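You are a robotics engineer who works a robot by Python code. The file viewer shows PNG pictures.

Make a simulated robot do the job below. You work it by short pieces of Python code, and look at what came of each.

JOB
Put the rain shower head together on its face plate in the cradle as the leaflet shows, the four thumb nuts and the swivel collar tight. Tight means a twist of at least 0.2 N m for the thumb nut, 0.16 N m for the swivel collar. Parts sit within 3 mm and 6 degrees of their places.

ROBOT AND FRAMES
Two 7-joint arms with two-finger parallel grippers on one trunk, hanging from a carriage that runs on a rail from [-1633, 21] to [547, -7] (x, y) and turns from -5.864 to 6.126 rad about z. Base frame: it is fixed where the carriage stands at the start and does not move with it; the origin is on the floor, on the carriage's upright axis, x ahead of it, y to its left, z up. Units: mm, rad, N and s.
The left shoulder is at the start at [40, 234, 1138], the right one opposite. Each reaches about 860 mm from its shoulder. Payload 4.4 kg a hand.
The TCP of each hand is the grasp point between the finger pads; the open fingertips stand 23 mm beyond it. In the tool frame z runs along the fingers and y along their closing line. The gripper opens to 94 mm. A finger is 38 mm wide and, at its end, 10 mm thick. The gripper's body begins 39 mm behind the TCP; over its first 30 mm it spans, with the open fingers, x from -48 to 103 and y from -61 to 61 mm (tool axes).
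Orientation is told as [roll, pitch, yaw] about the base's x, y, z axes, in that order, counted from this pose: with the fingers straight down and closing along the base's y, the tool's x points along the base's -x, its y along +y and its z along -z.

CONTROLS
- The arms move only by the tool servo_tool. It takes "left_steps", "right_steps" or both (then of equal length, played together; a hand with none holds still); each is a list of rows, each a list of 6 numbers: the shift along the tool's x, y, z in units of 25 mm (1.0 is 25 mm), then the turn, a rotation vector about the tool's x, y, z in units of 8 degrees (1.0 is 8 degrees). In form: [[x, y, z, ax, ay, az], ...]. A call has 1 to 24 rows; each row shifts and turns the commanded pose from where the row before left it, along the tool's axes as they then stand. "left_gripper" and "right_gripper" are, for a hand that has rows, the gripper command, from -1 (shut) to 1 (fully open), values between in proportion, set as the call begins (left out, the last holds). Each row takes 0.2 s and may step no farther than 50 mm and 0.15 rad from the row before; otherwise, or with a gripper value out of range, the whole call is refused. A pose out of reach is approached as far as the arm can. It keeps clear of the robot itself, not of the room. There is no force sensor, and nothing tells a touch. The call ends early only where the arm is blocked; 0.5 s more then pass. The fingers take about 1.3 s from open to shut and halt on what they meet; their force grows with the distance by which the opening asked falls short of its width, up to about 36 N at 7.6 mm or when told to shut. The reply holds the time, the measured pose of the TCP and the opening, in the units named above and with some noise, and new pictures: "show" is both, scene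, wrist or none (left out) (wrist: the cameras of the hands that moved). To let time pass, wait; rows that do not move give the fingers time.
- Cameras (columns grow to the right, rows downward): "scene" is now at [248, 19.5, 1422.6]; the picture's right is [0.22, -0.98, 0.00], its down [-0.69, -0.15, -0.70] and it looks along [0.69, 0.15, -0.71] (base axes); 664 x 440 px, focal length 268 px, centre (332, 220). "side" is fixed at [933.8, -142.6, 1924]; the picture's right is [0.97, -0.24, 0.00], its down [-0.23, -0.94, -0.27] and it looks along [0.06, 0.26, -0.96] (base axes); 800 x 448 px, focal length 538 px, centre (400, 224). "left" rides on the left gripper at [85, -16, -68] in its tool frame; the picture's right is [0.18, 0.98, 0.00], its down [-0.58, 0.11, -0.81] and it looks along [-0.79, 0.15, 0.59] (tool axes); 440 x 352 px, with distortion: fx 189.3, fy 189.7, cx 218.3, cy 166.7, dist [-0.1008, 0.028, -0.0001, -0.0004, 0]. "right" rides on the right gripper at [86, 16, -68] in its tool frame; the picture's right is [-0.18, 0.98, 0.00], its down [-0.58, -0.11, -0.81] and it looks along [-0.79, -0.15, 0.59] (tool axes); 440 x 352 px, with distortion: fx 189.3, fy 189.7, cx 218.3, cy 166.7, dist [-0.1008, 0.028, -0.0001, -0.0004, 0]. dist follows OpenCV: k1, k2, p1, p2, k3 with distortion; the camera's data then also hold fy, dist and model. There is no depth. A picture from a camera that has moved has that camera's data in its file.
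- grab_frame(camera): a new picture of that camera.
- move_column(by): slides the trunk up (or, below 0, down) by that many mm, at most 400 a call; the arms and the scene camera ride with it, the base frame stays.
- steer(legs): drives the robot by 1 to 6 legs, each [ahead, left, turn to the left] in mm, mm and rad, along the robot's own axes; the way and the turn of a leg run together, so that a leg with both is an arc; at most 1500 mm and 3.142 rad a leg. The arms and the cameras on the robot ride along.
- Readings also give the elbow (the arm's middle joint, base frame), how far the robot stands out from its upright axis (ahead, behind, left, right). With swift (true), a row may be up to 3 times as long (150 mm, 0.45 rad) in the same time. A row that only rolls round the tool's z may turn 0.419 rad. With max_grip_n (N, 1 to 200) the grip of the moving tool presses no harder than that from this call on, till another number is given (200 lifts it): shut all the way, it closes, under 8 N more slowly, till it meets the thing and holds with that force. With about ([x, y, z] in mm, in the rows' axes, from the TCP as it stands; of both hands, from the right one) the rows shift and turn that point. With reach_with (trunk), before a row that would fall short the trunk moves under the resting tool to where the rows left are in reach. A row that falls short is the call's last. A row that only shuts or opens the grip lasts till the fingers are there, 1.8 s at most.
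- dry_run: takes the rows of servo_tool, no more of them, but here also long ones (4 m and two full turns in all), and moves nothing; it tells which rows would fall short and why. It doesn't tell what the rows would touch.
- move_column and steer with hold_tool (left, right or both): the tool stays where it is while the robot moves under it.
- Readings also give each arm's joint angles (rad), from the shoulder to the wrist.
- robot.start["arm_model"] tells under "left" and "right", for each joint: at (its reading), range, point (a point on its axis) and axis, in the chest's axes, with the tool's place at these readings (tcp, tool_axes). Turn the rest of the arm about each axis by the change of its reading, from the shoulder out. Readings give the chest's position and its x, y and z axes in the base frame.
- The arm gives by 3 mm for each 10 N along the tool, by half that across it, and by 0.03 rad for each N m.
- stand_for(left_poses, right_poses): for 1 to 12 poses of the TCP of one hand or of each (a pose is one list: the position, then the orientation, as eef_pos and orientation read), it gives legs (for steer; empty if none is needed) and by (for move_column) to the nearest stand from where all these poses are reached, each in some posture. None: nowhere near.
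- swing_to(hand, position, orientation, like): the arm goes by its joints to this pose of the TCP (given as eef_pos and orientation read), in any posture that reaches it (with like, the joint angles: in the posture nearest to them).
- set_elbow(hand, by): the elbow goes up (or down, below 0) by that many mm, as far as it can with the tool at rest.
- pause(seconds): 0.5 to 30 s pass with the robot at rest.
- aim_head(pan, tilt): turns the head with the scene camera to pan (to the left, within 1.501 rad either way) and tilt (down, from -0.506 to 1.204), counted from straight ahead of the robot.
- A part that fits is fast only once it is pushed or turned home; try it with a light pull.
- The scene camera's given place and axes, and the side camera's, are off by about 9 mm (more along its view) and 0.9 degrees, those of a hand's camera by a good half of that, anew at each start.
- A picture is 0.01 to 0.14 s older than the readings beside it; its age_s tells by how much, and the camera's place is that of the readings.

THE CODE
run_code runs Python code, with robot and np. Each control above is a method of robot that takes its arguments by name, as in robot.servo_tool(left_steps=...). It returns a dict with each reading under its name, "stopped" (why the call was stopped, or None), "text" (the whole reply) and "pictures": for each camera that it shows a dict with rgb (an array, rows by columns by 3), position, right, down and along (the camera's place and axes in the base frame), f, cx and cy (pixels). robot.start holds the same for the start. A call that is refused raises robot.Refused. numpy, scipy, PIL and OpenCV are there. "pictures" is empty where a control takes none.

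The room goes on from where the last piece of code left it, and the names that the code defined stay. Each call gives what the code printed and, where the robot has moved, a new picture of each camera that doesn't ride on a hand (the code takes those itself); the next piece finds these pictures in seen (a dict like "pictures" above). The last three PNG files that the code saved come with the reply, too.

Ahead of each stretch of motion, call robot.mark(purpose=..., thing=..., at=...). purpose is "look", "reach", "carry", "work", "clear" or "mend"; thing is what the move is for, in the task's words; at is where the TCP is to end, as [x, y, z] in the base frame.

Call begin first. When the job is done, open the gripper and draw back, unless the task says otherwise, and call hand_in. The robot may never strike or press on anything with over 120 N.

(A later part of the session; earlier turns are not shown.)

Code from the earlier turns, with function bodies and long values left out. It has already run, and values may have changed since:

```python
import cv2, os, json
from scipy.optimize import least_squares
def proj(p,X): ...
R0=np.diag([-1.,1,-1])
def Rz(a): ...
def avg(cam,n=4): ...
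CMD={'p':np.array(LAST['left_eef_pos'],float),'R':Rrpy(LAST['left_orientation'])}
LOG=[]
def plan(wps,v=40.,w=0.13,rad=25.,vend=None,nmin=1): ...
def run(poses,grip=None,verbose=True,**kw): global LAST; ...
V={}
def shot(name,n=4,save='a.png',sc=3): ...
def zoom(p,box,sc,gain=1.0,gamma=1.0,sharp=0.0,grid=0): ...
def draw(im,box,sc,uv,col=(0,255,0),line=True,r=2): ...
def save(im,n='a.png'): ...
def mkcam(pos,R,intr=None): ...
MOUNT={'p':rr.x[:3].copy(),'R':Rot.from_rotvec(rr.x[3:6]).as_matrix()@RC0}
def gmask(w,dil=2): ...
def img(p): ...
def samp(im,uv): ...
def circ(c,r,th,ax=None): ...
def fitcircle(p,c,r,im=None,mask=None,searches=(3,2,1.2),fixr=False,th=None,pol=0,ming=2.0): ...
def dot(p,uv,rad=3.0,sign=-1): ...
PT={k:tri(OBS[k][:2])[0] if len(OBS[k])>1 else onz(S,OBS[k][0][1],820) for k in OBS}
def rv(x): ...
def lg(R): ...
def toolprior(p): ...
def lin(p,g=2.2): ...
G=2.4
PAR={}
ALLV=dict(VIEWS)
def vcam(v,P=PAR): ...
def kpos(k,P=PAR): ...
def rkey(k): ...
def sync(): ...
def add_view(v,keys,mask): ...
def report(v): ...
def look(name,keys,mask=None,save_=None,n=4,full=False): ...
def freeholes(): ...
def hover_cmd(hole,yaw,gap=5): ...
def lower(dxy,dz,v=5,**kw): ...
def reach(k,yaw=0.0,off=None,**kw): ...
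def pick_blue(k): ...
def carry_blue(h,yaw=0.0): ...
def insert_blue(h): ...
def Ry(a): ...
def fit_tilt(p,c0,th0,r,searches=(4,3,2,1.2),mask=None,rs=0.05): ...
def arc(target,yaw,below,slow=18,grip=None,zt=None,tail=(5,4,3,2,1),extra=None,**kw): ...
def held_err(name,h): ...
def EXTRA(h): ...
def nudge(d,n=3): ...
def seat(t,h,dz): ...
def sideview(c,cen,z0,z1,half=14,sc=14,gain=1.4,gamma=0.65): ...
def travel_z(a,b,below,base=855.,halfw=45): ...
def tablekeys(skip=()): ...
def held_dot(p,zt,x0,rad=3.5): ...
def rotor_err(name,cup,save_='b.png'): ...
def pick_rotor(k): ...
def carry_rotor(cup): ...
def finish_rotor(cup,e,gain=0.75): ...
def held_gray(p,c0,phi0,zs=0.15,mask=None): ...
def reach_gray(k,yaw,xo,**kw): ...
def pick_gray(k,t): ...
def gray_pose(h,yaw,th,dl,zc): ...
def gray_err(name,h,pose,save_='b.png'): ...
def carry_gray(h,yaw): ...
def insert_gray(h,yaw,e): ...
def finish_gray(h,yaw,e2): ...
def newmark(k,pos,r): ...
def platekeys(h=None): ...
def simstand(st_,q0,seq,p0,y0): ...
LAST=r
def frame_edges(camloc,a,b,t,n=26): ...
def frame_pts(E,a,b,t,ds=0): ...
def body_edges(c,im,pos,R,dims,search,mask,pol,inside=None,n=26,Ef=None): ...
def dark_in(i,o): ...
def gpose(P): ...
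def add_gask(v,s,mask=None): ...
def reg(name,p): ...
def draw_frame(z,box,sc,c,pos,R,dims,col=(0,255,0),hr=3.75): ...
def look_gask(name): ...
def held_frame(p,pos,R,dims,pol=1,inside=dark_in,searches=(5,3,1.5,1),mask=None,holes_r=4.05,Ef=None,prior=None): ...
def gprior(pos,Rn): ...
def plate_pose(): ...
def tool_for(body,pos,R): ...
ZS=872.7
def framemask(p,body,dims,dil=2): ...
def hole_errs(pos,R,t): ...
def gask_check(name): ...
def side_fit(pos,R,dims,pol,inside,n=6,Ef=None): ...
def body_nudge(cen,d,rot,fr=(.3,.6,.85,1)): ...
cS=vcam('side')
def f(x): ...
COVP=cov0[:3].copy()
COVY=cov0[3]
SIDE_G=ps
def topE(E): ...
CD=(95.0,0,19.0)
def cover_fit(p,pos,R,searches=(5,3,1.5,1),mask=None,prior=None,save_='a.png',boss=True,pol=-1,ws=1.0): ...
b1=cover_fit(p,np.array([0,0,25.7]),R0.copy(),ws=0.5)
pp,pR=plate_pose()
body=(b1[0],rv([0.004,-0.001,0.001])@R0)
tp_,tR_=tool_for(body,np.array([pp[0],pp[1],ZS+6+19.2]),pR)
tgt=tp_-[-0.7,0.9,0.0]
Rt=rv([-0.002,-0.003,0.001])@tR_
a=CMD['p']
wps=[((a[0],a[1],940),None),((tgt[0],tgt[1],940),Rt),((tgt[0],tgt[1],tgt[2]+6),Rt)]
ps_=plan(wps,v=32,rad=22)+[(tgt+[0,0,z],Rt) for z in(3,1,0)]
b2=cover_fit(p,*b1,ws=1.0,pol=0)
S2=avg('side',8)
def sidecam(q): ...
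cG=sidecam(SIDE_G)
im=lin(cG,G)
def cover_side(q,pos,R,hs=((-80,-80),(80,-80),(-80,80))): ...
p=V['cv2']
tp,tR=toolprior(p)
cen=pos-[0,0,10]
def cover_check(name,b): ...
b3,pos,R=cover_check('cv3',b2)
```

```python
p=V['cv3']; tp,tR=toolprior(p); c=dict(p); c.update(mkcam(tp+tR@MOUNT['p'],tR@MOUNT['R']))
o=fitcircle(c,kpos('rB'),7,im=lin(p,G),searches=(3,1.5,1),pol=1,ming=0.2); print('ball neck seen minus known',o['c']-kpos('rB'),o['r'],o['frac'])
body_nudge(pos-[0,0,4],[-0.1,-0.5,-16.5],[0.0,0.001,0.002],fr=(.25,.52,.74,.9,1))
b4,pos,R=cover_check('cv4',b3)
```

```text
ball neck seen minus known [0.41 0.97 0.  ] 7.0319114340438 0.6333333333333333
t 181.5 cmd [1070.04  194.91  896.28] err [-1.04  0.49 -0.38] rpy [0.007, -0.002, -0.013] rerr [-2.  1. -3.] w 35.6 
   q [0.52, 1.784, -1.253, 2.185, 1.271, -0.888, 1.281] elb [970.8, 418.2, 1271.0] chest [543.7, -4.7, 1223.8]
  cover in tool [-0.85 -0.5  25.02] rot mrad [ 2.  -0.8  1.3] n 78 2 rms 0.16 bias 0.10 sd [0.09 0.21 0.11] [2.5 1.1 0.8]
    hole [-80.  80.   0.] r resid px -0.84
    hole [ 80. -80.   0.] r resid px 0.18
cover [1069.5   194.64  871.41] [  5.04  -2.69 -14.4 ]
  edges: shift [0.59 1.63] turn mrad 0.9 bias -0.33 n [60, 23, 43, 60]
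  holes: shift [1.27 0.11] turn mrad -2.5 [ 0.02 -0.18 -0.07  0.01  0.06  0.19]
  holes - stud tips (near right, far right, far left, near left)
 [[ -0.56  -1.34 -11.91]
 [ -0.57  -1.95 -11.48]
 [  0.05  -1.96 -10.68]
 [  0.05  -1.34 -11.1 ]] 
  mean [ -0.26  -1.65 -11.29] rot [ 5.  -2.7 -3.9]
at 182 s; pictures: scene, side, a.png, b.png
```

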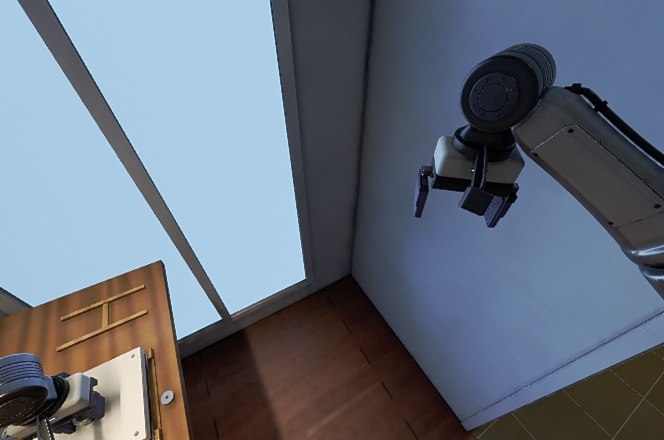

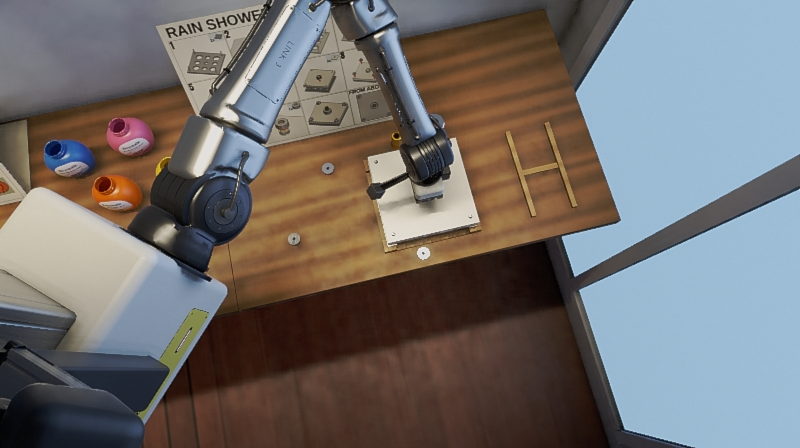

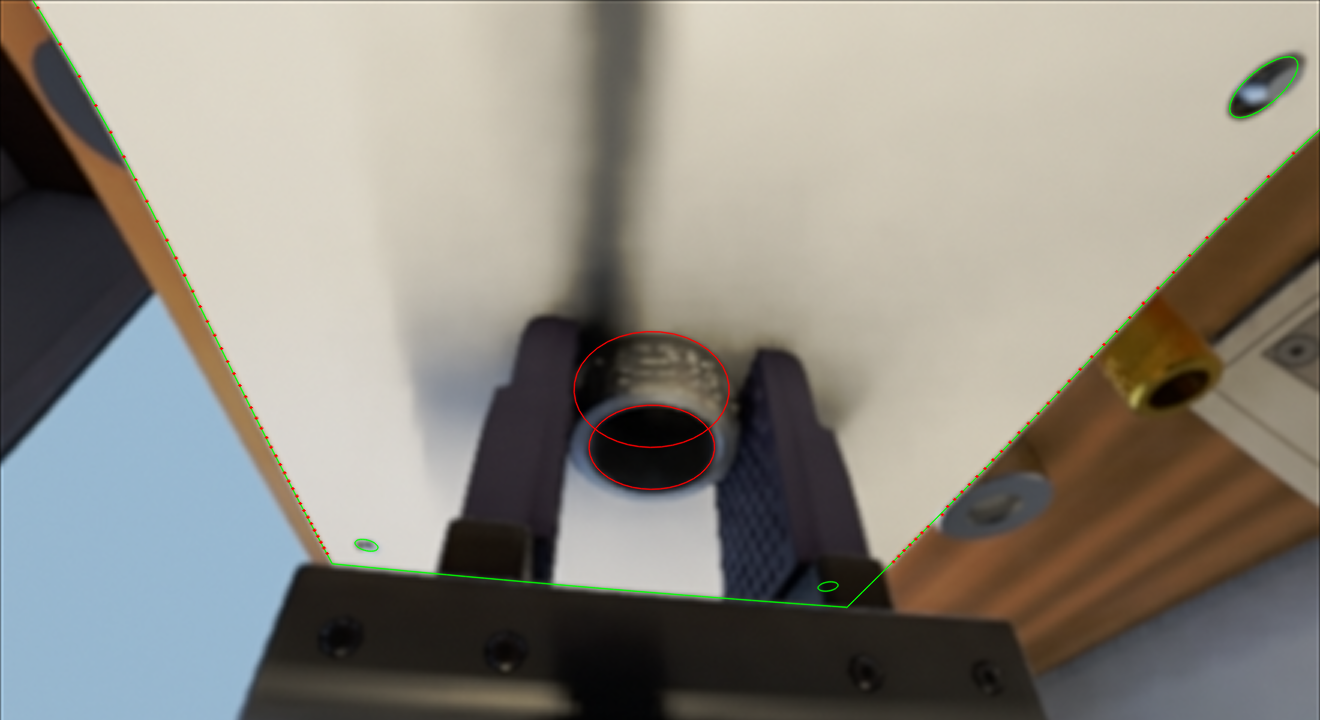

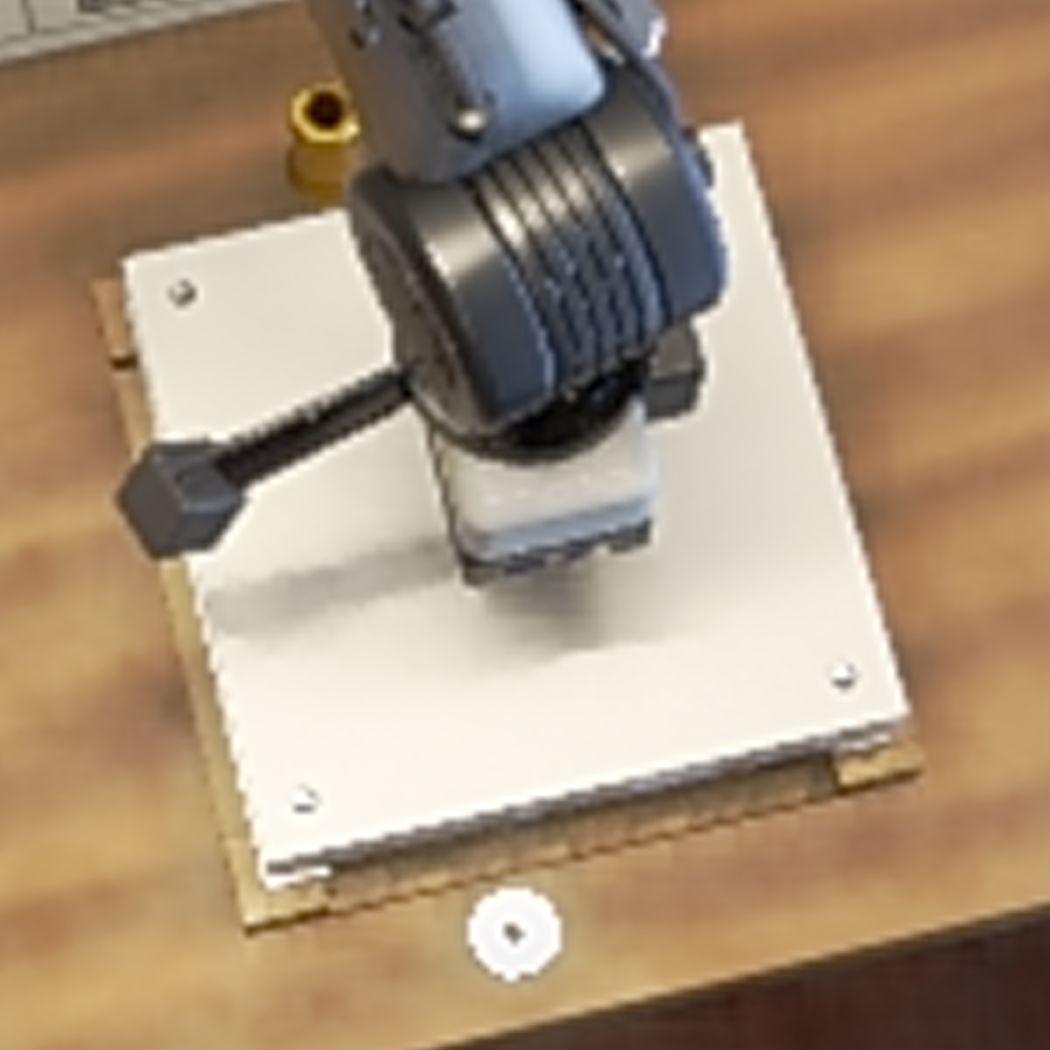

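```python
nudge([0,0.3,-11.8],4)
p=shot('cv5',save=None); b5=cover_fit(p,*b3,ws=0.3,pol=0,searches=(2,1.5,1))
tp,tR=toolprior(p); print('cover',tp+tR@b3[0])
S=avg('side',8); save(zoom(S,(350,120,500,270),7,1.1,0.8),'b.png')
p=look('cv5b',['rB','lC','nD'],mask=framemask(p,b3,(95,0,19.2),1)); print('cover by marks',p['tp']+p['tR']@b3[0],1000*lg(p['tR']@b3[1]))
```

```text
t 182.5 cmd [1070.04  195.21  884.48] err [-1.44  1.29  3.92] rpy [0.006, -0.004, -0.013] rerr [-3. -1. -3.] w 35.6 
   q [0.511, 1.77, -1.264, 2.173, 1.251, -0.873, 1.29] elb [977.9, 420.1, 1268.5] chest [543.9, -4.5, 1224.0]
  cover in tool [-1.09  0.03 24.96] rot mrad [7.6 0.4 0.1] n 79 2 rms 0.16 bias 0.06 sd [0.1  0.14 0.09] [1.7 1.  0.8]
    hole [-80.  80.   0.] r resid px -0.64
    hole [ 80. -80.   0.] r resid px -0.43
cover [1070.03  196.58  863.42]
cv5b tool [1069.22  196.3   888.5 ] vs read [ 0.08 -0.13  0.12] [ 0.1 -0.1 -0.1] sd [0.31 0.55 0.39] true-cmd [-0.83  1.09  4.02] [-2.7 -0.  -4.4]
     prior:0.1 rB:0.6 lC:0.5
cover by marks [1070.11  196.46  863.54] [ -2.03  -3.85 -15.5 ]
at 183 s; pictures: scene, side, a.png, b.png
```

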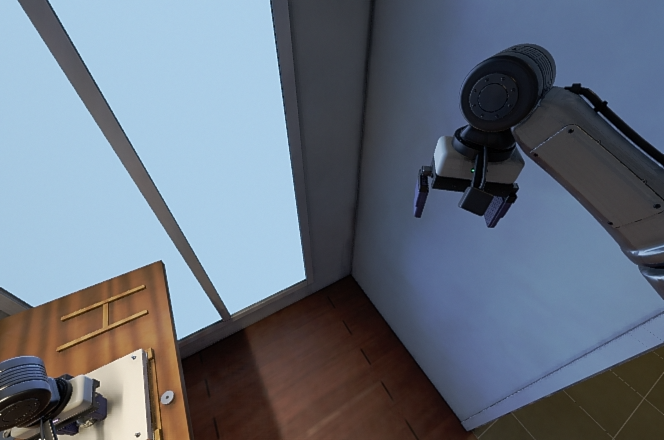

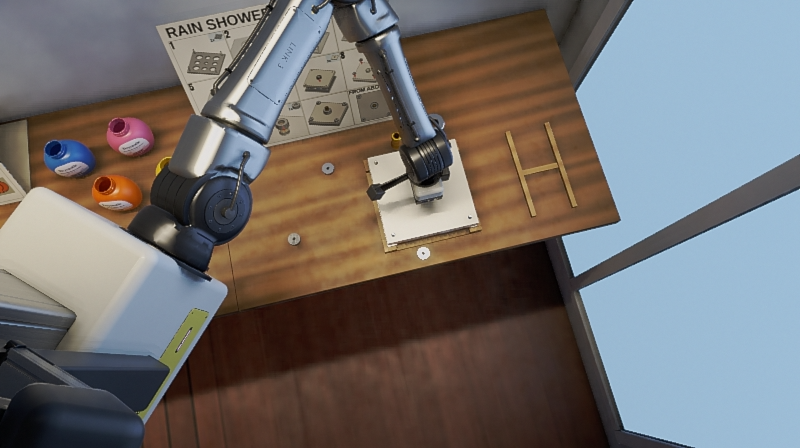

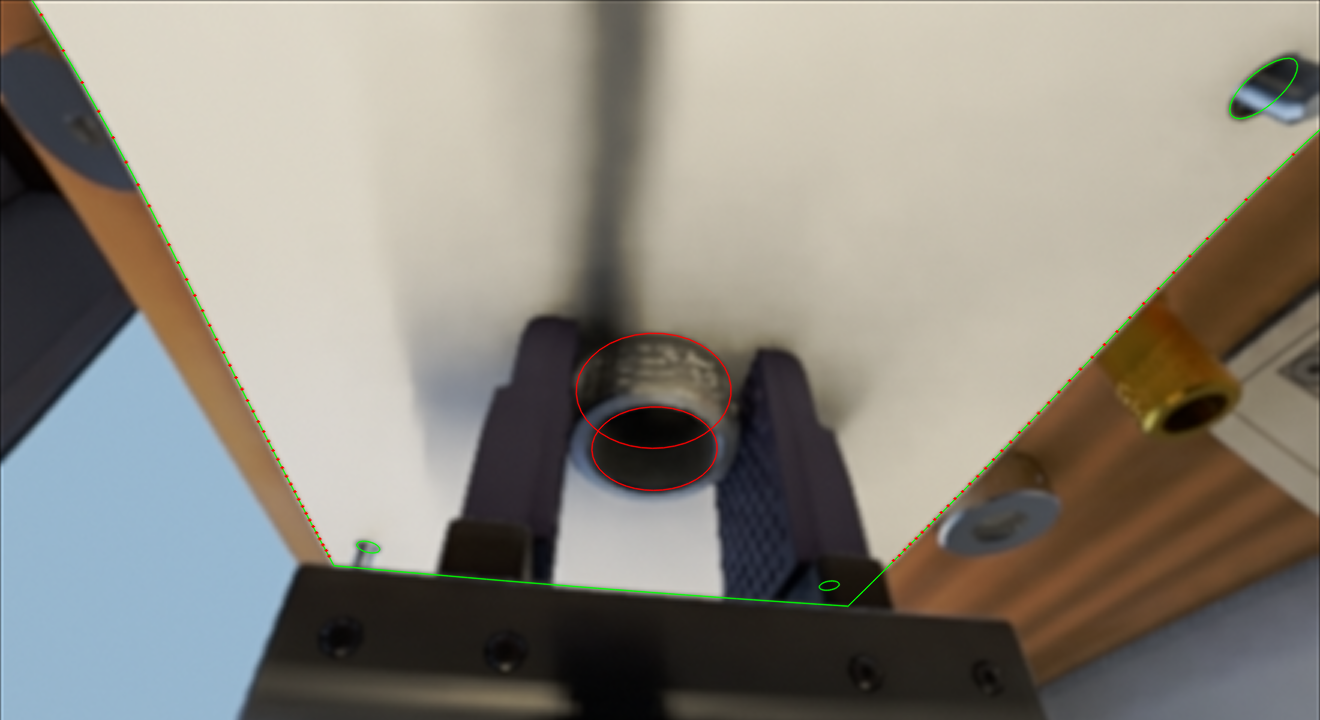

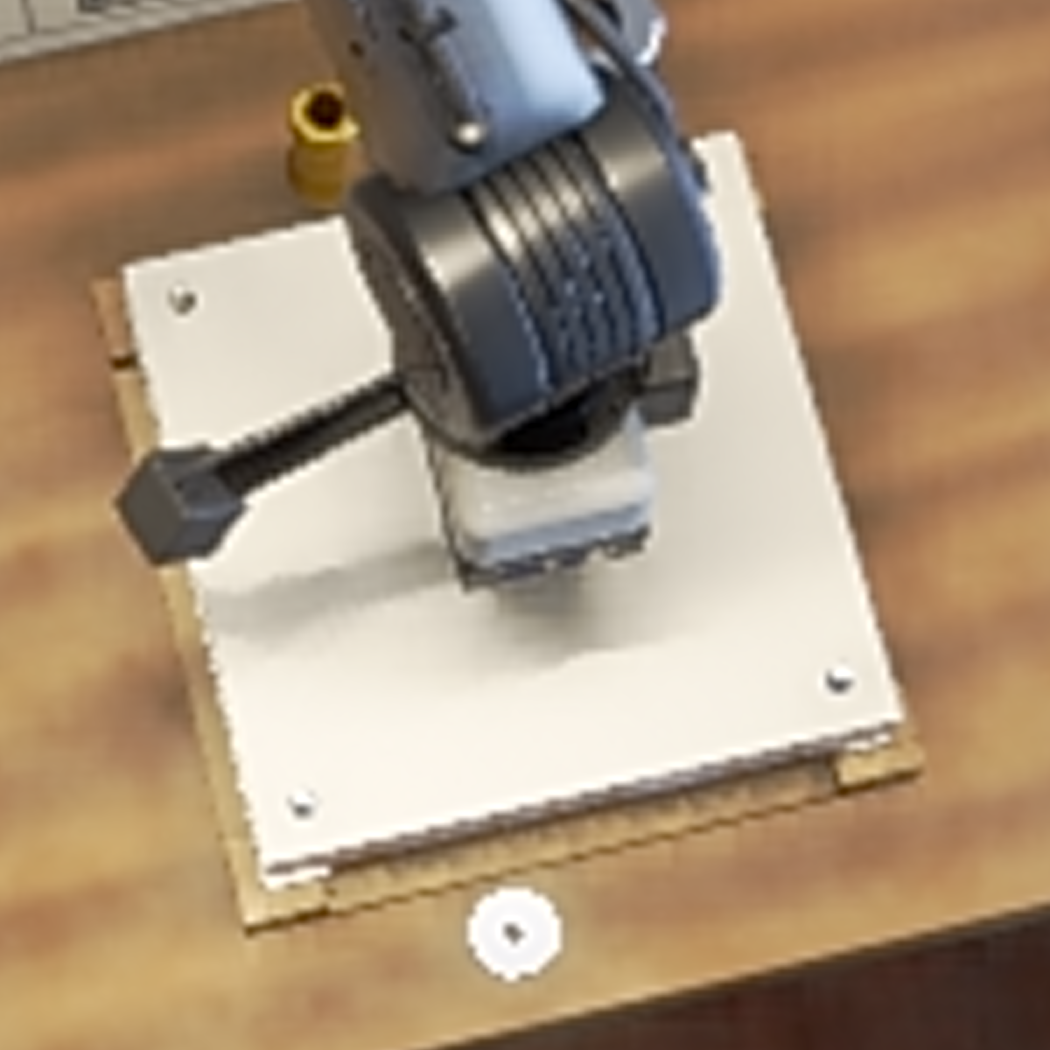

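```python
pp,pR=plate_pose()
STUD={k:np.r_[pp[:2],ZS]+pR@[a,b,0] for k,(a,b) in dict(s00=(-80,-80),s10=(80,-80),s11=(80,80),s01=(-80,80)).items()}
print(STUD)
def at(X,z): return [X[0],X[1],z]
seq=[]
for n,s in (('nD','s10'),('nA','s01'),('nB','s11'),('nC','s00')):
    seq+=[(at(PT[n],846),0.),(at(STUD[s],890),0.)]
seq+=[(at(PT['rB'],880),0.),(at(pp,930),0.),(at(PT['lC'],850),0.),(at(pp,900),0.)]
np.set_printoptions(precision=2,suppress=True,linewidth=200)
for stnd in ([543.9,-4.5,1224,-0.748],[447,-5,1378,-0.607]):
    print('stand',stnd); simstand(stnd,LAST['left_joint angles'],seq,at(pp,920),0.)
for l in LOG[-75:-20:4]: print(l[0],l[1].round(),l[4],l[6],l[7])
```

```text
{'s00': array([988.95, 117.18, 872.7 ]), 's10': array([1148.94,  115.5 ,  872.7 ]), 's11': array([1150.63,  275.49,  872.7 ]), 's01': array([990.63, 277.18, 872.7 ])}
stand [543.9, -4.5, 1224, -0.748]
start [ 0.54  1.83 -1.22  2.22  1.33 -0.91  1.27] 0.0
[1041.54   72.79  846.  ] 0.0 q [ 0.55  1.4  -1.19  2.18  1.06 -1.17  1.6 ] elb [1023.  366. 1150.] maxy 426.0 margin [1.69 0.77 1.35 0.29 1.56 0.84 1.4 ]
[1148.94  115.5   890.  ] 0.0 q [ 0.64  1.5  -1.11  1.93  1.34 -1.16  1.22] elb [1018.  382. 1188.] maxy 382.0 margin [1.71 1.07 1.38 0.35 1.53 0.85 1.43]
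[735.13 344.83 846.  ] 0.0 q [ 0.44  1.64 -2.54  2.46 -0.68 -0.94  2.7 ] elb [ 968.  433. 1220.] maxy 442.0 margin [ 1.57  0.71  0.02 -0.02  1.56  0.92  0.3 ]
[990.63 277.18 890.  ] 0.0 q [-0.07  2.03 -1.19  2.32  0.79 -0.38  1.74] elb [ 986.  381. 1362.] maxy 444.0 margin [1.08 0.54 0.1  0.02 2.07 1.16 0.39]
[889.29 304.09 846.  ] 0.0 q [ 0.24  1.87 -1.75  2.41  0.14 -0.55  2.15] elb [ 964.  426. 1302.] maxy 426.0 margin [1.11 0.55 0.82 0.11 2.12 1.46 0.85]
[1150.63  275.49  890.  ] 0.0 q [-1.06  2.49 -0.76  1.85  1.22  0.43  1.8 ] elb [1089.  142. 1344.] maxy 422.0 margin [0.09 0.07 0.91 0.13 1.47 1.5  0.93]
[788.37 168.17 846.  ] 0.0 q [-0.26  1.38 -1.18  2.68  0.12 -1.3   2.21] elb [ 968.  415. 1124.] maxy 415.0 margin [ 0.18  0.13  1.38 -0.17  1.44  0.7   0.79]
[988.95 117.18 890.  ] 0.0 q [ 0.11  1.6  -0.83  2.42  1.01 -1.1   1.72] elb [1004.  400. 1216.] maxy 413.0 margin [ 0.93  0.96  1.41 -0.17  1.85  0.73  0.81]
[1047.27  324.52  880.  ] 0.0 q [-0.14  2.03 -1.17  2.09  1.34 -0.23  1.17] elb [ 993.  374. 1360.] maxy 402.0 margin [1.01 0.54 1.4  0.11 1.52 0.99 1.3 ]
[1069.79  196.34  930.  ] 0.0 q [-0.11  2.01 -0.77  2.23  1.4  -0.63  1.34] elb [ 997.  371. 1359.] maxy 374.0 margin [1.02 0.53 1.42 0.28 1.46 1.38 1.66]
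[1136.73  348.    850.  ] 0.0 q [-0.03  1.86 -1.1   1.74  1.89 -0.44  0.54] elb [ 994.  398. 1302.] maxy 398.0 margin [1.03 0.56 1.46 0.31 0.97 1.41 1.71]
[1069.79  196.34  900.  ] 0.0 q [-0.11  1.9  -0.77  2.19  1.31 -0.67  1.38] elb [1003.  382. 1322.] maxy 395.0 margin [1.03 0.64 1.49 0.32 1.03 1.34 1.62]
stand [447, -5, 1378, -0.607]
start [ 0.64  1.25 -1.26  1.55  1.28 -0.99  0.95] 0.1
[1041.54   72.79  846.  ] 0.0 q [ 0.66  0.94 -1.3   1.42  1.09 -1.03  1.15] elb [ 905.  308. 1189.] maxy 390.0 margin [1.8  1.33 1.26 0.97 1.6  0.98 1.85]
[1148.94  115.5   890.  ] 0.0 q [ 0.79  0.93 -1.24  1.11  1.3  -1.09  0.77] elb [ 924.  293. 1210.] maxy 308.0 margin [1.82 1.33 1.27 1.07 1.57 0.92 1.88]
[735.13 344.83 846.  ] 0.0 q [-0.07  1.44 -1.5   2.01 -0.   -0.57  2.17] elb [ 820.  468. 1299.] maxy 468.0 margin [1.08 1.12 1.07 0.5  1.59 0.96 0.83]
[990.63 277.18 890.  ] 0.0 q [ 0.42  1.42 -1.31  1.7   1.21 -0.73  1.02] elb [ 857.  441. 1302.] maxy 467.0 margin [1.12 1.07 1.07 0.5  1.65 1.28 0.91]
[889.29 304.09 846.  ] 0.0 q [ 0.23  1.42 -1.4   1.81  0.82 -0.55  1.41] elb [ 842.  451. 1296.] maxy 451.0 margin [1.38 1.13 1.17 0.7  1.67 1.29 1.59]
[1150.63  275.49  890.  ] 0.0 q [ 0.65  1.14 -1.22  1.05  1.51 -0.96  0.46] elb [ 899.  366. 1239.] maxy 449.0 margin [1.42 1.14 1.17 0.73 1.36 1.04 1.69]
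[788.37 168.17 846.  ] 0.0 q [ 0.22  1.19 -1.39  2.08  0.47 -0.97  1.83] elb [ 839.  417. 1214.] maxy 424.0 margin [1.37 1.25 1.17 0.43 1.4  1.03 1.17]
[988.95 117.18 890.  ] 0.0 q [ 0.57  1.14 -1.27  1.74  1.03 -1.04  1.3 ] elb [ 889.  373. 1229.] maxy 415.0 margin [1.4  1.36 1.18 0.44 1.83 0.96 1.21]
[1047.27  324.52  880.  ] 0.0 q [ 0.44  1.37 -1.29  1.43  1.47 -0.72  0.67] elb [ 862.  432. 1289.] maxy 432.0 margin [1.59 1.19 1.27 0.78 1.39 0.99 1.74]
[1069.79  196.34  930.  ] 0.0 q [ 0.63  1.27 -1.23  1.57  1.28 -1.01  0.95] elb [ 887.  399. 1271.] maxy 431.0 margin [1.61 1.19 1.28 0.94 1.42 0.99 2.05]
[1136.73  348.    850.  ] 0.0 q [ 0.52  1.12 -1.17  0.85  1.65 -0.87  0.21] elb [ 885.  370. 1220.] maxy 401.0 margin [1.68 1.3  1.33 0.81 1.21 1.01 2.1 ]
[1069.79  196.34  900.  ] 0.0 q [ 0.61  1.22 -1.25  1.5   1.27 -0.97  0.93] elb [ 889.  389. 1255.] maxy 392.0 margin [1.68 1.34 1.32 0.89 1.24 1.04 2.07]
41.3 [1070.  144.  860.] [0. 0. 0.] [ 0.77  1.08 -1.48  1.4   1.26 -0.91  1.02] [ 447.8   -6.2 1378.3]
51.9 [1073.  248.  861.] [-0.  0.  0.] [ 0.7   1.23 -1.49  1.37  1.41 -0.79  0.8 ] [ 447.5   -6.1 1378.1]
59.9 [677. 141. 853.] [0. 0. 0.] [ 0.26  1.04 -1.67  2.23  0.19 -1.19  2.15] [ 447.    -6.9 1378.3]
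65.8 [1020.  196.  866.] [0. 0. 0.] [ 0.7   1.23 -1.53  1.6   1.19 -0.82  1.11] [ 447.5   -6.  1376.2]
71.7 [1005.  328.  852.] [0.01 0.01 0.01] [ 0.55  1.38 -1.56  1.5   1.4  -0.58  0.81] [ 447.5   -6.  1376.3]
77.3 [1123.  195.  870.] [0.01 0.01 0.01] [ 0.78  1.09 -1.44  1.2   1.43 -0.92  0.74] [ 447.4   -6.  1376. ]
86.1 [1069.  144.  873.] [-0.   -0.   -0.01] [ 0.79  1.1  -1.48  1.44  1.27 -0.92  1.02] [ 446.6   -5.9 1376.2]
94.9 [1071.  248.  885.] [-0.01 -0.   -0.01] [ 0.64  1.27 -1.39  1.43  1.38 -0.83  0.8 ] [ 447.6   -5.9 1378.7]
102.2 [737. 124. 854.] [0.   0.01 0.  ] [ 0.32  1.07 -1.55  2.17  0.38 -1.13  2.  ] [ 447.2   -6.6 1378.1]
109.5 [930. 193. 855.] [0.   0.01 0.  ] [ 0.48  1.26 -1.43  1.81  0.91 -0.81  1.4 ] [ 447.6   -6.3 1379.1]
116.2 [1124.  140.  863.] [-0.   -0.   -0.79] [ 0.79  0.98 -1.4   1.16  1.36 -0.96  0.01] [ 448.2   -6.3 1376.4]
124.4 [1017.  249.  875.] [ 0.    0.09 -0.79] [ 0.61  1.29 -1.43  1.56  1.28 -0.87  0.17] [ 447.7   -7.3 1378.5]
131.3 [834. 103. 855.] [ 0.  -0.   0.3] [ 0.38  1.08 -1.37  2.02  0.64 -1.08  2.03] [ 447.6   -5.3 1377.7]
138.4 [1015.  142.  863.] [0.   0.01 0.78] [ 0.54  1.12 -1.24  1.59  1.09 -0.97  1.93] [ 447.7   -7.  1378.3]
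at 183 s; pictures: none, as the robot has not moved
```

```python
for stnd in ([543.9,-4.5,1330,-0.748],[543.9,-4.5,1390,-0.748],[543.9,-4.5,1440,-0.748]):
    print('stand',stnd); simstand(stnd,LAST['left_joint angles'],seq,at(pp,920),0.)
```

```text
stand [543.9, -4.5, 1330, -0.748]
start [ 0.45  1.62 -1.33  2.04  1.12 -0.79  1.37] 0.0
[1041.54   72.79  846.  ] 0.0 q [ 0.49  1.23 -1.31  1.93  0.91 -1.    1.6 ] elb [1024.  338. 1199.] maxy 403.0 margin [1.61 0.98 1.24 0.48 1.77 1.   1.4 ]
[1148.94  115.5   890.  ] 0.0 q [ 0.59  1.34 -1.25  1.74  1.22 -0.98  1.21] elb [1029.  354. 1241.] maxy 354.0 margin [1.65 1.22 1.26 0.59 1.64 1.01 1.43]
[735.13 344.83 846.  ] 0.0 q [-0.18  1.38 -1.82  2.18 -0.55 -0.9   2.74] elb [ 960.  423. 1232.] maxy 423.0 margin [0.97 1.   0.74 0.26 1.7  1.08 0.26]
[990.63 277.18 890.  ] 0.0 q [ 0.08  1.7  -1.34  2.11  0.68 -0.49  1.73] elb [ 992.  411. 1350.] maxy 421.0 margin [1.01 0.86 0.76 0.29 2.18 1.15 0.29]
[889.29 304.09 846.  ] 0.0 q [ 0.02  1.57 -1.58  2.14  0.02 -0.56  2.3 ] elb [ 988.  414. 1300.] maxy 414.0 margin [1.17 0.87 0.98 0.37 2.23 1.44 0.7 ]
[1150.63  275.49  890.  ] 0.0 q [ 0.2   1.59 -1.13  1.66  1.49 -0.65  0.86] elb [1000.  403. 1313.] maxy 414.0 margin [1.2  0.91 1.01 0.39 1.37 1.36 0.79]
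[788.37 168.17 846.  ] 0.0 q [-0.09  1.22 -1.39  2.36  0.09 -1.14  2.22] elb [ 958.  395. 1171.] maxy 407.0 margin [1.06 0.95 1.17 0.15 1.49 0.86 0.78]
[988.95 117.18 890.  ] 0.0 q [ 0.29  1.4  -1.19  2.19  0.81 -1.01  1.73] elb [1008.  381. 1244.] maxy 394.0 margin [1.09 1.17 1.19 0.15 2.05 0.88 0.81]
[1047.27  324.52  880.  ] 0.0 q [ 0.09  1.71 -1.34  1.88  1.1  -0.35  1.28] elb [ 992.  412. 1352.] maxy 412.0 margin [1.24 0.86 1.22 0.33 1.76 1.05 1.29]
[1069.79  196.34  930.  ] 0.0 q [ 0.24  1.64 -1.12  2.06  1.14 -0.78  1.37] elb [ 998.  406. 1332.] maxy 411.0 margin [1.25 0.85 1.24 0.45 1.73 1.23 1.63]
[1136.73  348.    850.  ] 0.0 q [ 0.13  1.57 -1.25  1.51  1.71 -0.46  0.6 ] elb [ 997.  405. 1302.] maxy 408.0 margin [1.29 0.91 1.31 0.49 1.16 1.26 1.67]
[1069.79  196.34  900.  ] 0.0 q [ 0.23  1.58 -1.14  1.99  1.09 -0.76  1.38] elb [1001.  402. 1307.] maxy 406.0 margin [1.29 0.96 1.32 0.52 1.23 1.24 1.62]
stand [543.9, -4.5, 1390, -0.748]
start [ 0.4   1.49 -1.36  1.9   1.04 -0.72  1.39] 0.0
[1041.54   72.79  846.  ] 0.0 q [ 0.45  1.13 -1.34  1.76  0.87 -0.91  1.57] elb [1018.  318. 1223.] maxy 388.0 margin [1.55 1.1  1.21 0.62 1.84 1.09 1.43]
[1148.94  115.5   890.  ] 0.0 q [ 0.55  1.24 -1.3   1.59  1.19 -0.89  1.19] elb [1030.  333. 1265.] maxy 333.0 margin [1.61 1.33 1.23 0.76 1.67 1.1  1.46]
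[735.13 344.83 846.  ] 0.0 q [-0.36  1.26 -1.56  2.   -0.49 -0.8   2.67] elb [ 932.  429. 1255.] maxy 429.0 margin [0.79 1.14 1.01 0.44 1.74 1.16 0.33]
[990.63 277.18 890.  ] 0.0 q [ 0.1   1.55 -1.39  1.95  0.63 -0.48  1.74] elb [ 994.  408. 1352.] maxy 426.0 margin [0.83 1.02 1.02 0.46 2.23 1.24 0.36]
[889.29 304.09 846.  ] 0.0 q [-0.1   1.42 -1.45  1.96  0.04 -0.54  2.27] elb [ 978.  412. 1304.] maxy 412.0 margin [1.05 1.02 1.12 0.55 2.28 1.47 0.73]
[1150.63  275.49  890.  ] 0.0 q [ 0.35  1.45 -1.33  1.51  1.47 -0.6   0.84] elb [1007.  388. 1323.] maxy 410.0 margin [1.09 1.06 1.12 0.57 1.39 1.41 0.81]
[788.37 168.17 846.  ] 0.0 q [-0.05  1.12 -1.44  2.16  0.08 -1.05  2.22] elb [ 948.  381. 1198.] maxy 396.0 margin [1.1  1.09 1.12 0.35 1.52 0.96 0.78]
[988.95 117.18 890.  ] 0.0 q [ 0.33  1.29 -1.32  2.03  0.74 -0.93  1.73] elb [1008.  363. 1266.] maxy 380.0 margin [1.13 1.28 1.13 0.35 2.12 0.98 0.8 ]
[1047.27  324.52  880.  ] 0.0 q [ 0.18  1.55 -1.45  1.73  1.06 -0.34  1.28] elb [ 995.  407. 1354.] maxy 407.0 margin [1.33 1.01 1.11 0.49 1.8  1.13 1.28]
[1069.79  196.34  930.  ] 0.0 q [ 0.35  1.51 -1.29  1.92  1.05 -0.74  1.38] elb [1005.  395. 1343.] maxy 407.0 margin [1.34 1.01 1.13 0.59 1.81 1.27 1.62]
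[1136.73  348.    850.  ] 0.0 q [ 0.22  1.42 -1.36  1.33  1.75 -0.43  0.52] elb [1000.  391. 1306.] maxy 397.0 margin [1.37 1.05 1.19 0.63 1.11 1.3  1.65]
[1069.79  196.34  900.  ] 0.0 q [ 0.33  1.44 -1.31  1.85  1.02 -0.71  1.39] elb [1007.  387. 1320.] maxy 393.0 margin [1.38 1.1  1.19 0.67 1.2  1.3  1.62]
stand [543.9, -4.5, 1440, -0.748]
start [ 0.35  1.38 -1.37  1.76  1.01 -0.67  1.38] 0.0
[1041.54   72.79  846.  ] 0.0 q [ 0.41  1.03 -1.35  1.59  0.85 -0.84  1.53] elb [1009.  300. 1241.] maxy 373.0 margin [1.51 1.21 1.2  0.76 1.88 1.17 1.47]
[1148.94  115.5   890.  ] 0.0 q [ 0.52  1.14 -1.32  1.43  1.18 -0.82  1.14] elb [1027.  313. 1283.] maxy 313.0 margin [1.57 1.43 1.22 0.93 1.68 1.17 1.5 ]
[735.13 344.83 846.  ] 0.0 q [-0.49  1.15 -1.34  1.83 -0.44 -0.69  2.57] elb [ 899.  435. 1276.] maxy 435.0 margin [0.67 1.26 1.18 0.61 1.75 1.23 0.43]
[990.63 277.18 890.  ] 0.0 q [ 0.1   1.42 -1.41  1.8   0.62 -0.46  1.73] elb [ 991.  399. 1355.] maxy 432.0 margin [0.7  1.14 1.16 0.62 2.24 1.33 0.46]
[889.29 304.09 846.  ] 0.0 q [-0.18  1.29 -1.34  1.79  0.08 -0.49  2.18] elb [ 960.  409. 1309.] maxy 409.0 margin [0.97 1.15 1.16 0.7  2.29 1.51 0.82]
[1150.63  275.49  890.  ] 0.0 q [ 0.43  1.34 -1.47  1.35  1.52 -0.53  0.78] elb [1013.  367. 1334.] maxy 407.0 margin [1.02 1.19 1.04 0.74 1.34 1.48 0.89]
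[788.37 168.17 846.  ] 0.0 q [-0.04  1.03 -1.45  1.99  0.07 -0.96  2.22] elb [ 936.  368. 1221.] maxy 380.0 margin [1.11 1.21 1.06 0.53 1.49 1.05 0.79]
[988.95 117.18 890.  ] 0.0 q [ 0.34  1.19 -1.39  1.88  0.7  -0.85  1.73] elb [1006.  346. 1285.] maxy 367.0 margin [1.14 1.37 1.12 0.52 2.16 1.06 0.81]
[1047.27  324.52  880.  ] 0.0 q [ 0.23  1.43 -1.54  1.57  1.07 -0.3   1.27] elb [ 997.  394. 1357.] maxy 394.0 margin [1.39 1.14 1.02 0.65 1.8  1.2  1.28]
[1069.79  196.34  930.  ] 0.0 q [ 0.4   1.4  -1.41  1.79  1.01 -0.68  1.39] elb [1010.  379. 1356.] maxy 394.0 margin [1.4  1.13 1.03 0.72 1.81 1.33 1.61]
[1136.73  348.    850.  ] 0.0 q [ 0.23  1.28 -1.4   1.14  1.86 -0.41  0.38] elb [ 997.  371. 1307.] maxy 381.0 margin [1.38 1.16 1.09 0.76 1.   1.37 1.65]
[1069.79  196.34  900.  ] 0.0 q [ 0.39  1.34 -1.44  1.7   1.   -0.64  1.39] elb [1011.  369. 1334.] maxy 373.0 margin [1.41 1.22 1.08 0.81 1.09 1.37 1.61]
at 183 s; pictures: none, as the robot has not moved
```

```python
cand=[]
for v in ALLV:
    if v in('side','scene0','scene1','right0'): continue
    try: c=vcam(v)
    except Exception: continue
    X=np.array([1041.5,90,828.]); d=X-c['position']
    if d@c['along']<0.5*np.linalg.norm(d): continue
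    u=proj(c,X)[0]
    if 15<u[0]<425 and 15<u[1]<185: cand.append((round(np.linalg.norm(d)),v,u.round(),c['position'].round()))
for x in sorted(cand,key=lambda x:x[0])[:22]: print(x)
```

```text
(127, 'bD3', array([133.,  72.]), array([982., 128., 933.]))
(127, 'bD4', array([133.,  72.]), array([982., 128., 933.]))
(133, 'gD4', array([133.,  87.]), array([965.,  70., 935.]))
(135, 'gD3', array([134.,  85.]), array([965.,  70., 937.]))
(136, 'oC5', array([138.,  65.]), array([981., 129., 944.]))
(137, 'oC4', array([137.,  64.]), array([982., 129., 944.]))
(140, 'bD2', array([140.,  59.]), array([983., 128., 949.]))
(144, 'gD2', array([139.,  79.]), array([971.,  76., 952.]))
(148, 'gC4', array([66., 74.]), array([1051.,  193.,  934.]))
(149, 'w6', array([36., 56.]), array([984., 179., 932.]))
(150, 'w3', array([37., 56.]), array([984., 179., 933.]))
(150, 'oC2', array([142.,  56.]), array([981., 130., 959.]))
(150, 'gC3', array([68., 72.]), array([1051.,  193.,  936.]))
(153, 'gC2', array([70., 63.]), array([1047.,  198.,  936.]))
(153, 'k_5', array([187., 117.]), array([945., 105., 945.]))
(160, 'w2', array([51., 48.]), array([983., 180., 947.]))
(166, 'k_4', array([188., 103.]), array([945.,  99., 963.]))
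(171, 'cv5b', array([63., 44.]), array([981., 181., 960.]))
(173, 'k_3', array([189.,  97.]), array([945.,  99., 972.]))
(177, 'bB4', array([ 73., 128.]), array([931., 180., 934.]))
(178, 'bB3b', array([ 74., 127.]), array([931., 180., 935.]))
(180, 'bB3', array([ 77., 123.]), array([931., 180., 939.]))
at 183 s; pictures: none, as the robot has not moved
```

```python
def wire(z,box,sc,c,segs,col=(0,255,0)):
    for a,b in segs:
        draw(z,box,sc,proj(c,np.linspace(a,b,20)),col)
for v,box,n in (('gD4',(60,10,220,150),'a.png'),('k_5',(120,40,260,170),'b.png')):
    c=vcam(v); z=zoom(ALLV[v],box,7,1.15,0.7,sharp=0.8,grid=10)
    draw(z,box,7,proj(c,circ(PT['nD'],12.4,np.linspace(0,6.283,40))),(255,0,0))
    for zz,col in((820,(0,255,0)),(828,(0,255,255))):
        wire(z,box,7,c,[(np.r_[pp[:2],zz]+pR@[-102,-102,0],np.r_[pp[:2],zz]+pR@[102,-102,0])],col)
    save(z,n)
c=vcam('gD4'); save(sideview(c,PT['nD'],816,838,half=18,sc=20),'c.png')
```

```text
at 183 s; pictures: a.png, b.png, c.png
```

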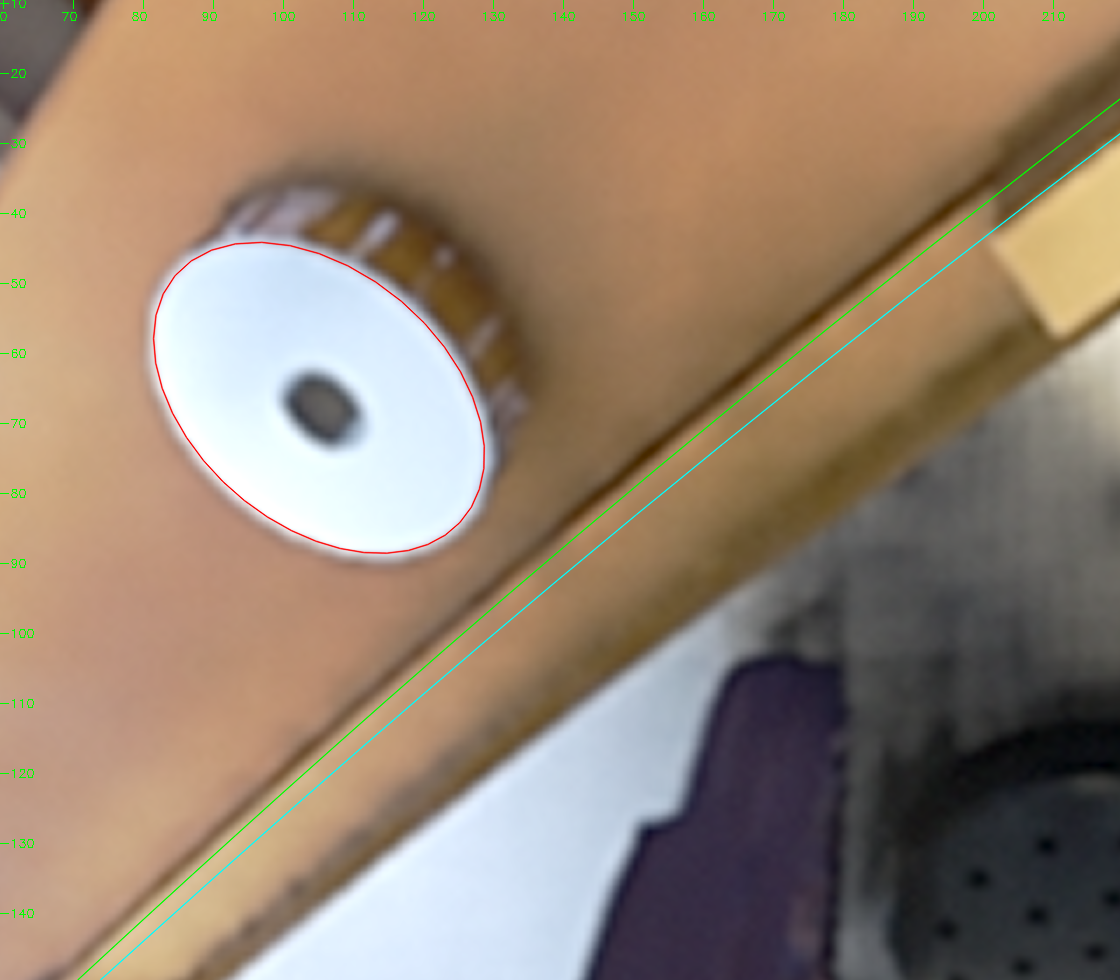

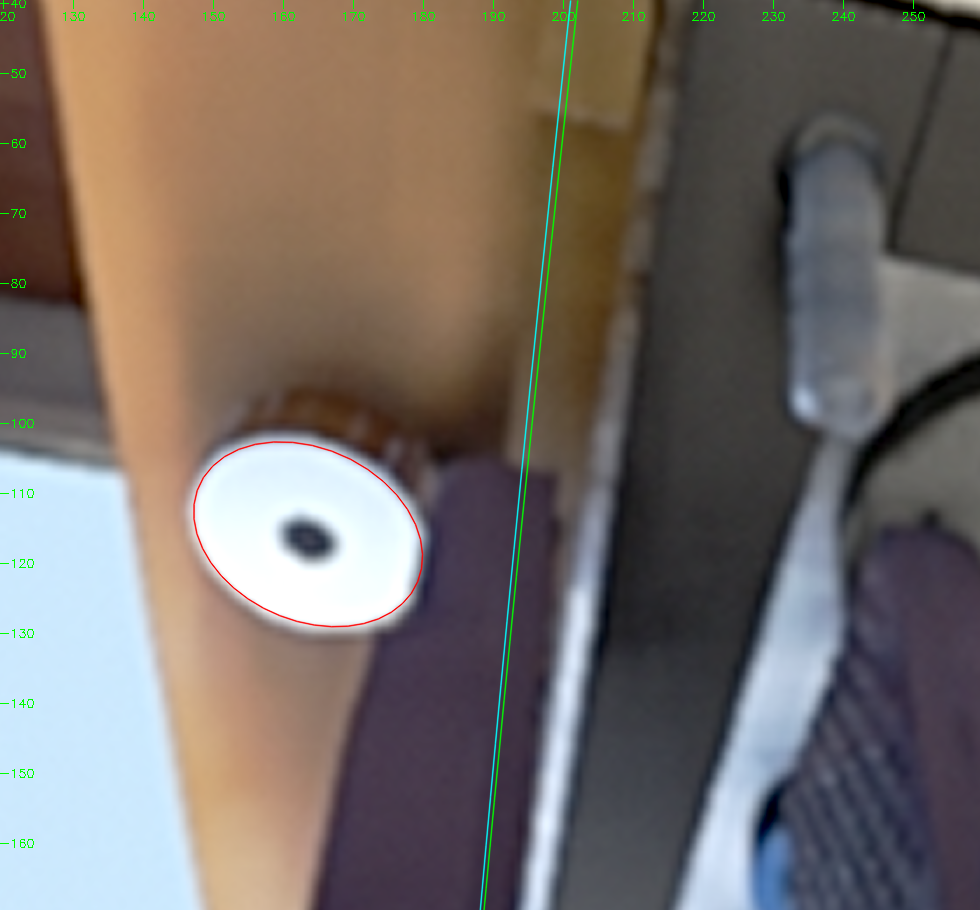

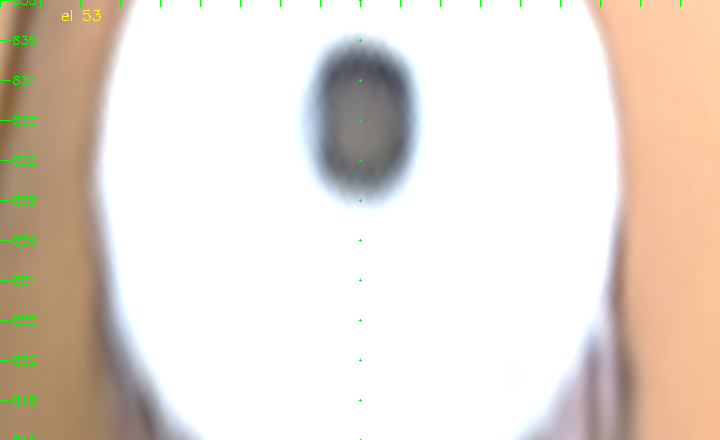

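```python
cand=[]
for v in ALLV:
    if v in('side','scene0','scene1','right0'): continue
    try: c=vcam(v)
    except Exception: continue
    for k in('nA','nB','nC','nD'):
        X=PT[k]; d=X-c['position']
        if d@c['along']<0.55*np.linalg.norm(d): continue
        u=proj(c,X)[0]; m=gmask(ALLV[v].get('w',94),6)
        if 15<u[0]<425 and 15<u[1]<200 and not m[int(u[1]),int(u[0])]:
            el=np.degrees(np.arcsin(-d[2]/np.linalg.norm(d))); cand.append((round(el),round(np.linalg.norm(d)),v,k,u.round()))
sel=sorted(cand,key=lambda x:x[1]/np.cos(np.radians(x[0]))**2)[:8]
tiles=[]
for x in sel:
    print(x); c=vcam(x[2]); u=x[4].astype(int); box=(u[0]-28,u[1]-28,u[0]+28,u[1]+28); z=zoom(ALLV[x[2]],box,7,1.1,0.7,sharp=0.8)
    th=np.linspace(0,6.283,16)
    for zz,col in((832.26,(255,0,0)),(820.3,(0,255,0))): draw(z,box,7,proj(c,circ(np.r_[PT[x[3]][:2],zz],12.4,th)),col,line=False,r=1)
    tiles.append(z)
save(np.vstack([np.hstack(tiles[:4]),np.hstack(tiles[4:8])]),'a.png')
```

```text
(34, 166, 'w0', 'nA', array([389., 121.]))
(34, 166, 'w1', 'nA', array([389., 122.]))
(38, 150, 'w0', 'nC', array([121., 141.]))
(38, 150, 'w1', 'nC', array([120., 142.]))
(40, 143, 'oA0', 'nA', array([289., 145.]))
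(35, 164, 'gC0', 'nB', array([397., 114.]))
(32, 177, 'gA0', 'nA', array([222., 181.]))
(40, 145, 'gD0', 'nC', array([337., 121.]))
at 183 s; pictures: a.png
```

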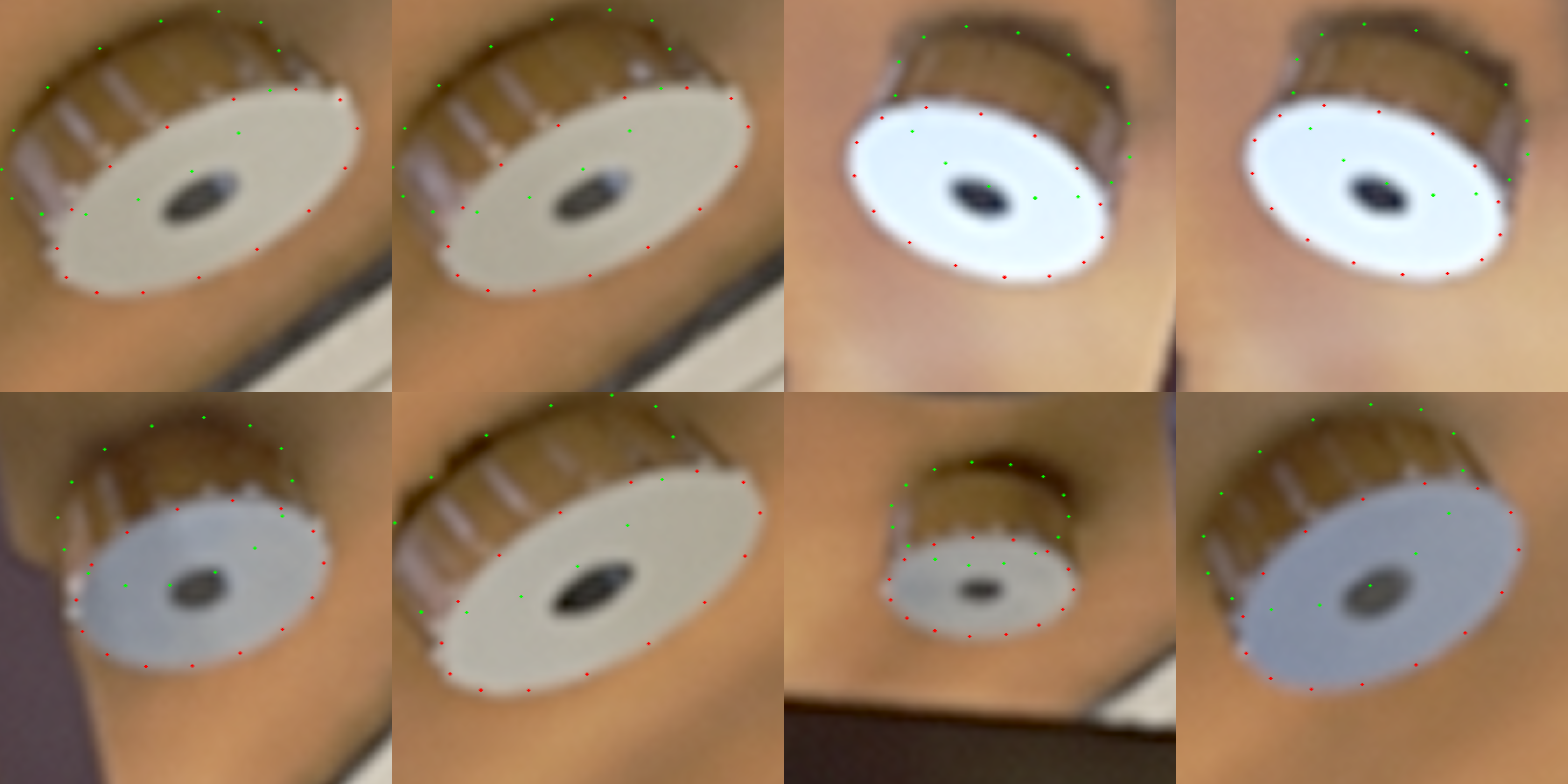

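```python
tiles=[]
for v in ('gD4','gD2','bD4','oC4','gC4','w6'):
    c=vcam(v)
    g=np.arange(-115,-90,0.05); row=[]
    for zz in (820.3,824.3):
        xs=np.linspace(-55,-35,21) if v not in('gC4',) else np.linspace(-55,-35,21)
        X=np.array([[np.r_[pp[:2],zz]+pR@[x,y,0] for y in g] for x in xs]).reshape(-1,3)
        pr=samp(img(c),proj(c,X)).reshape(len(xs),len(g),3).mean(0); row.append(pr)
    t=np.vstack([np.repeat(r[None],40,0) for r in row]).clip(0,255).astype(np.uint8); t=cv2.resize(t,None,fx=2.5,fy=1.5)
    for y in range(-114,-90,2): X_=int((y+115)/0.05*2.5); cv2.line(t,(X_,0),(X_,8),(0,255,0),1); cv2.putText(t,str(y),(X_-15,20),0,0.4,(0,255,0),1)
    cv2.putText(t,v,(5,100),0,0.6,(255,255,255),1); tiles.append(t)
save(np.vstack(tiles),'a.png')
```

```text
at 183 s; pictures: a.png
```

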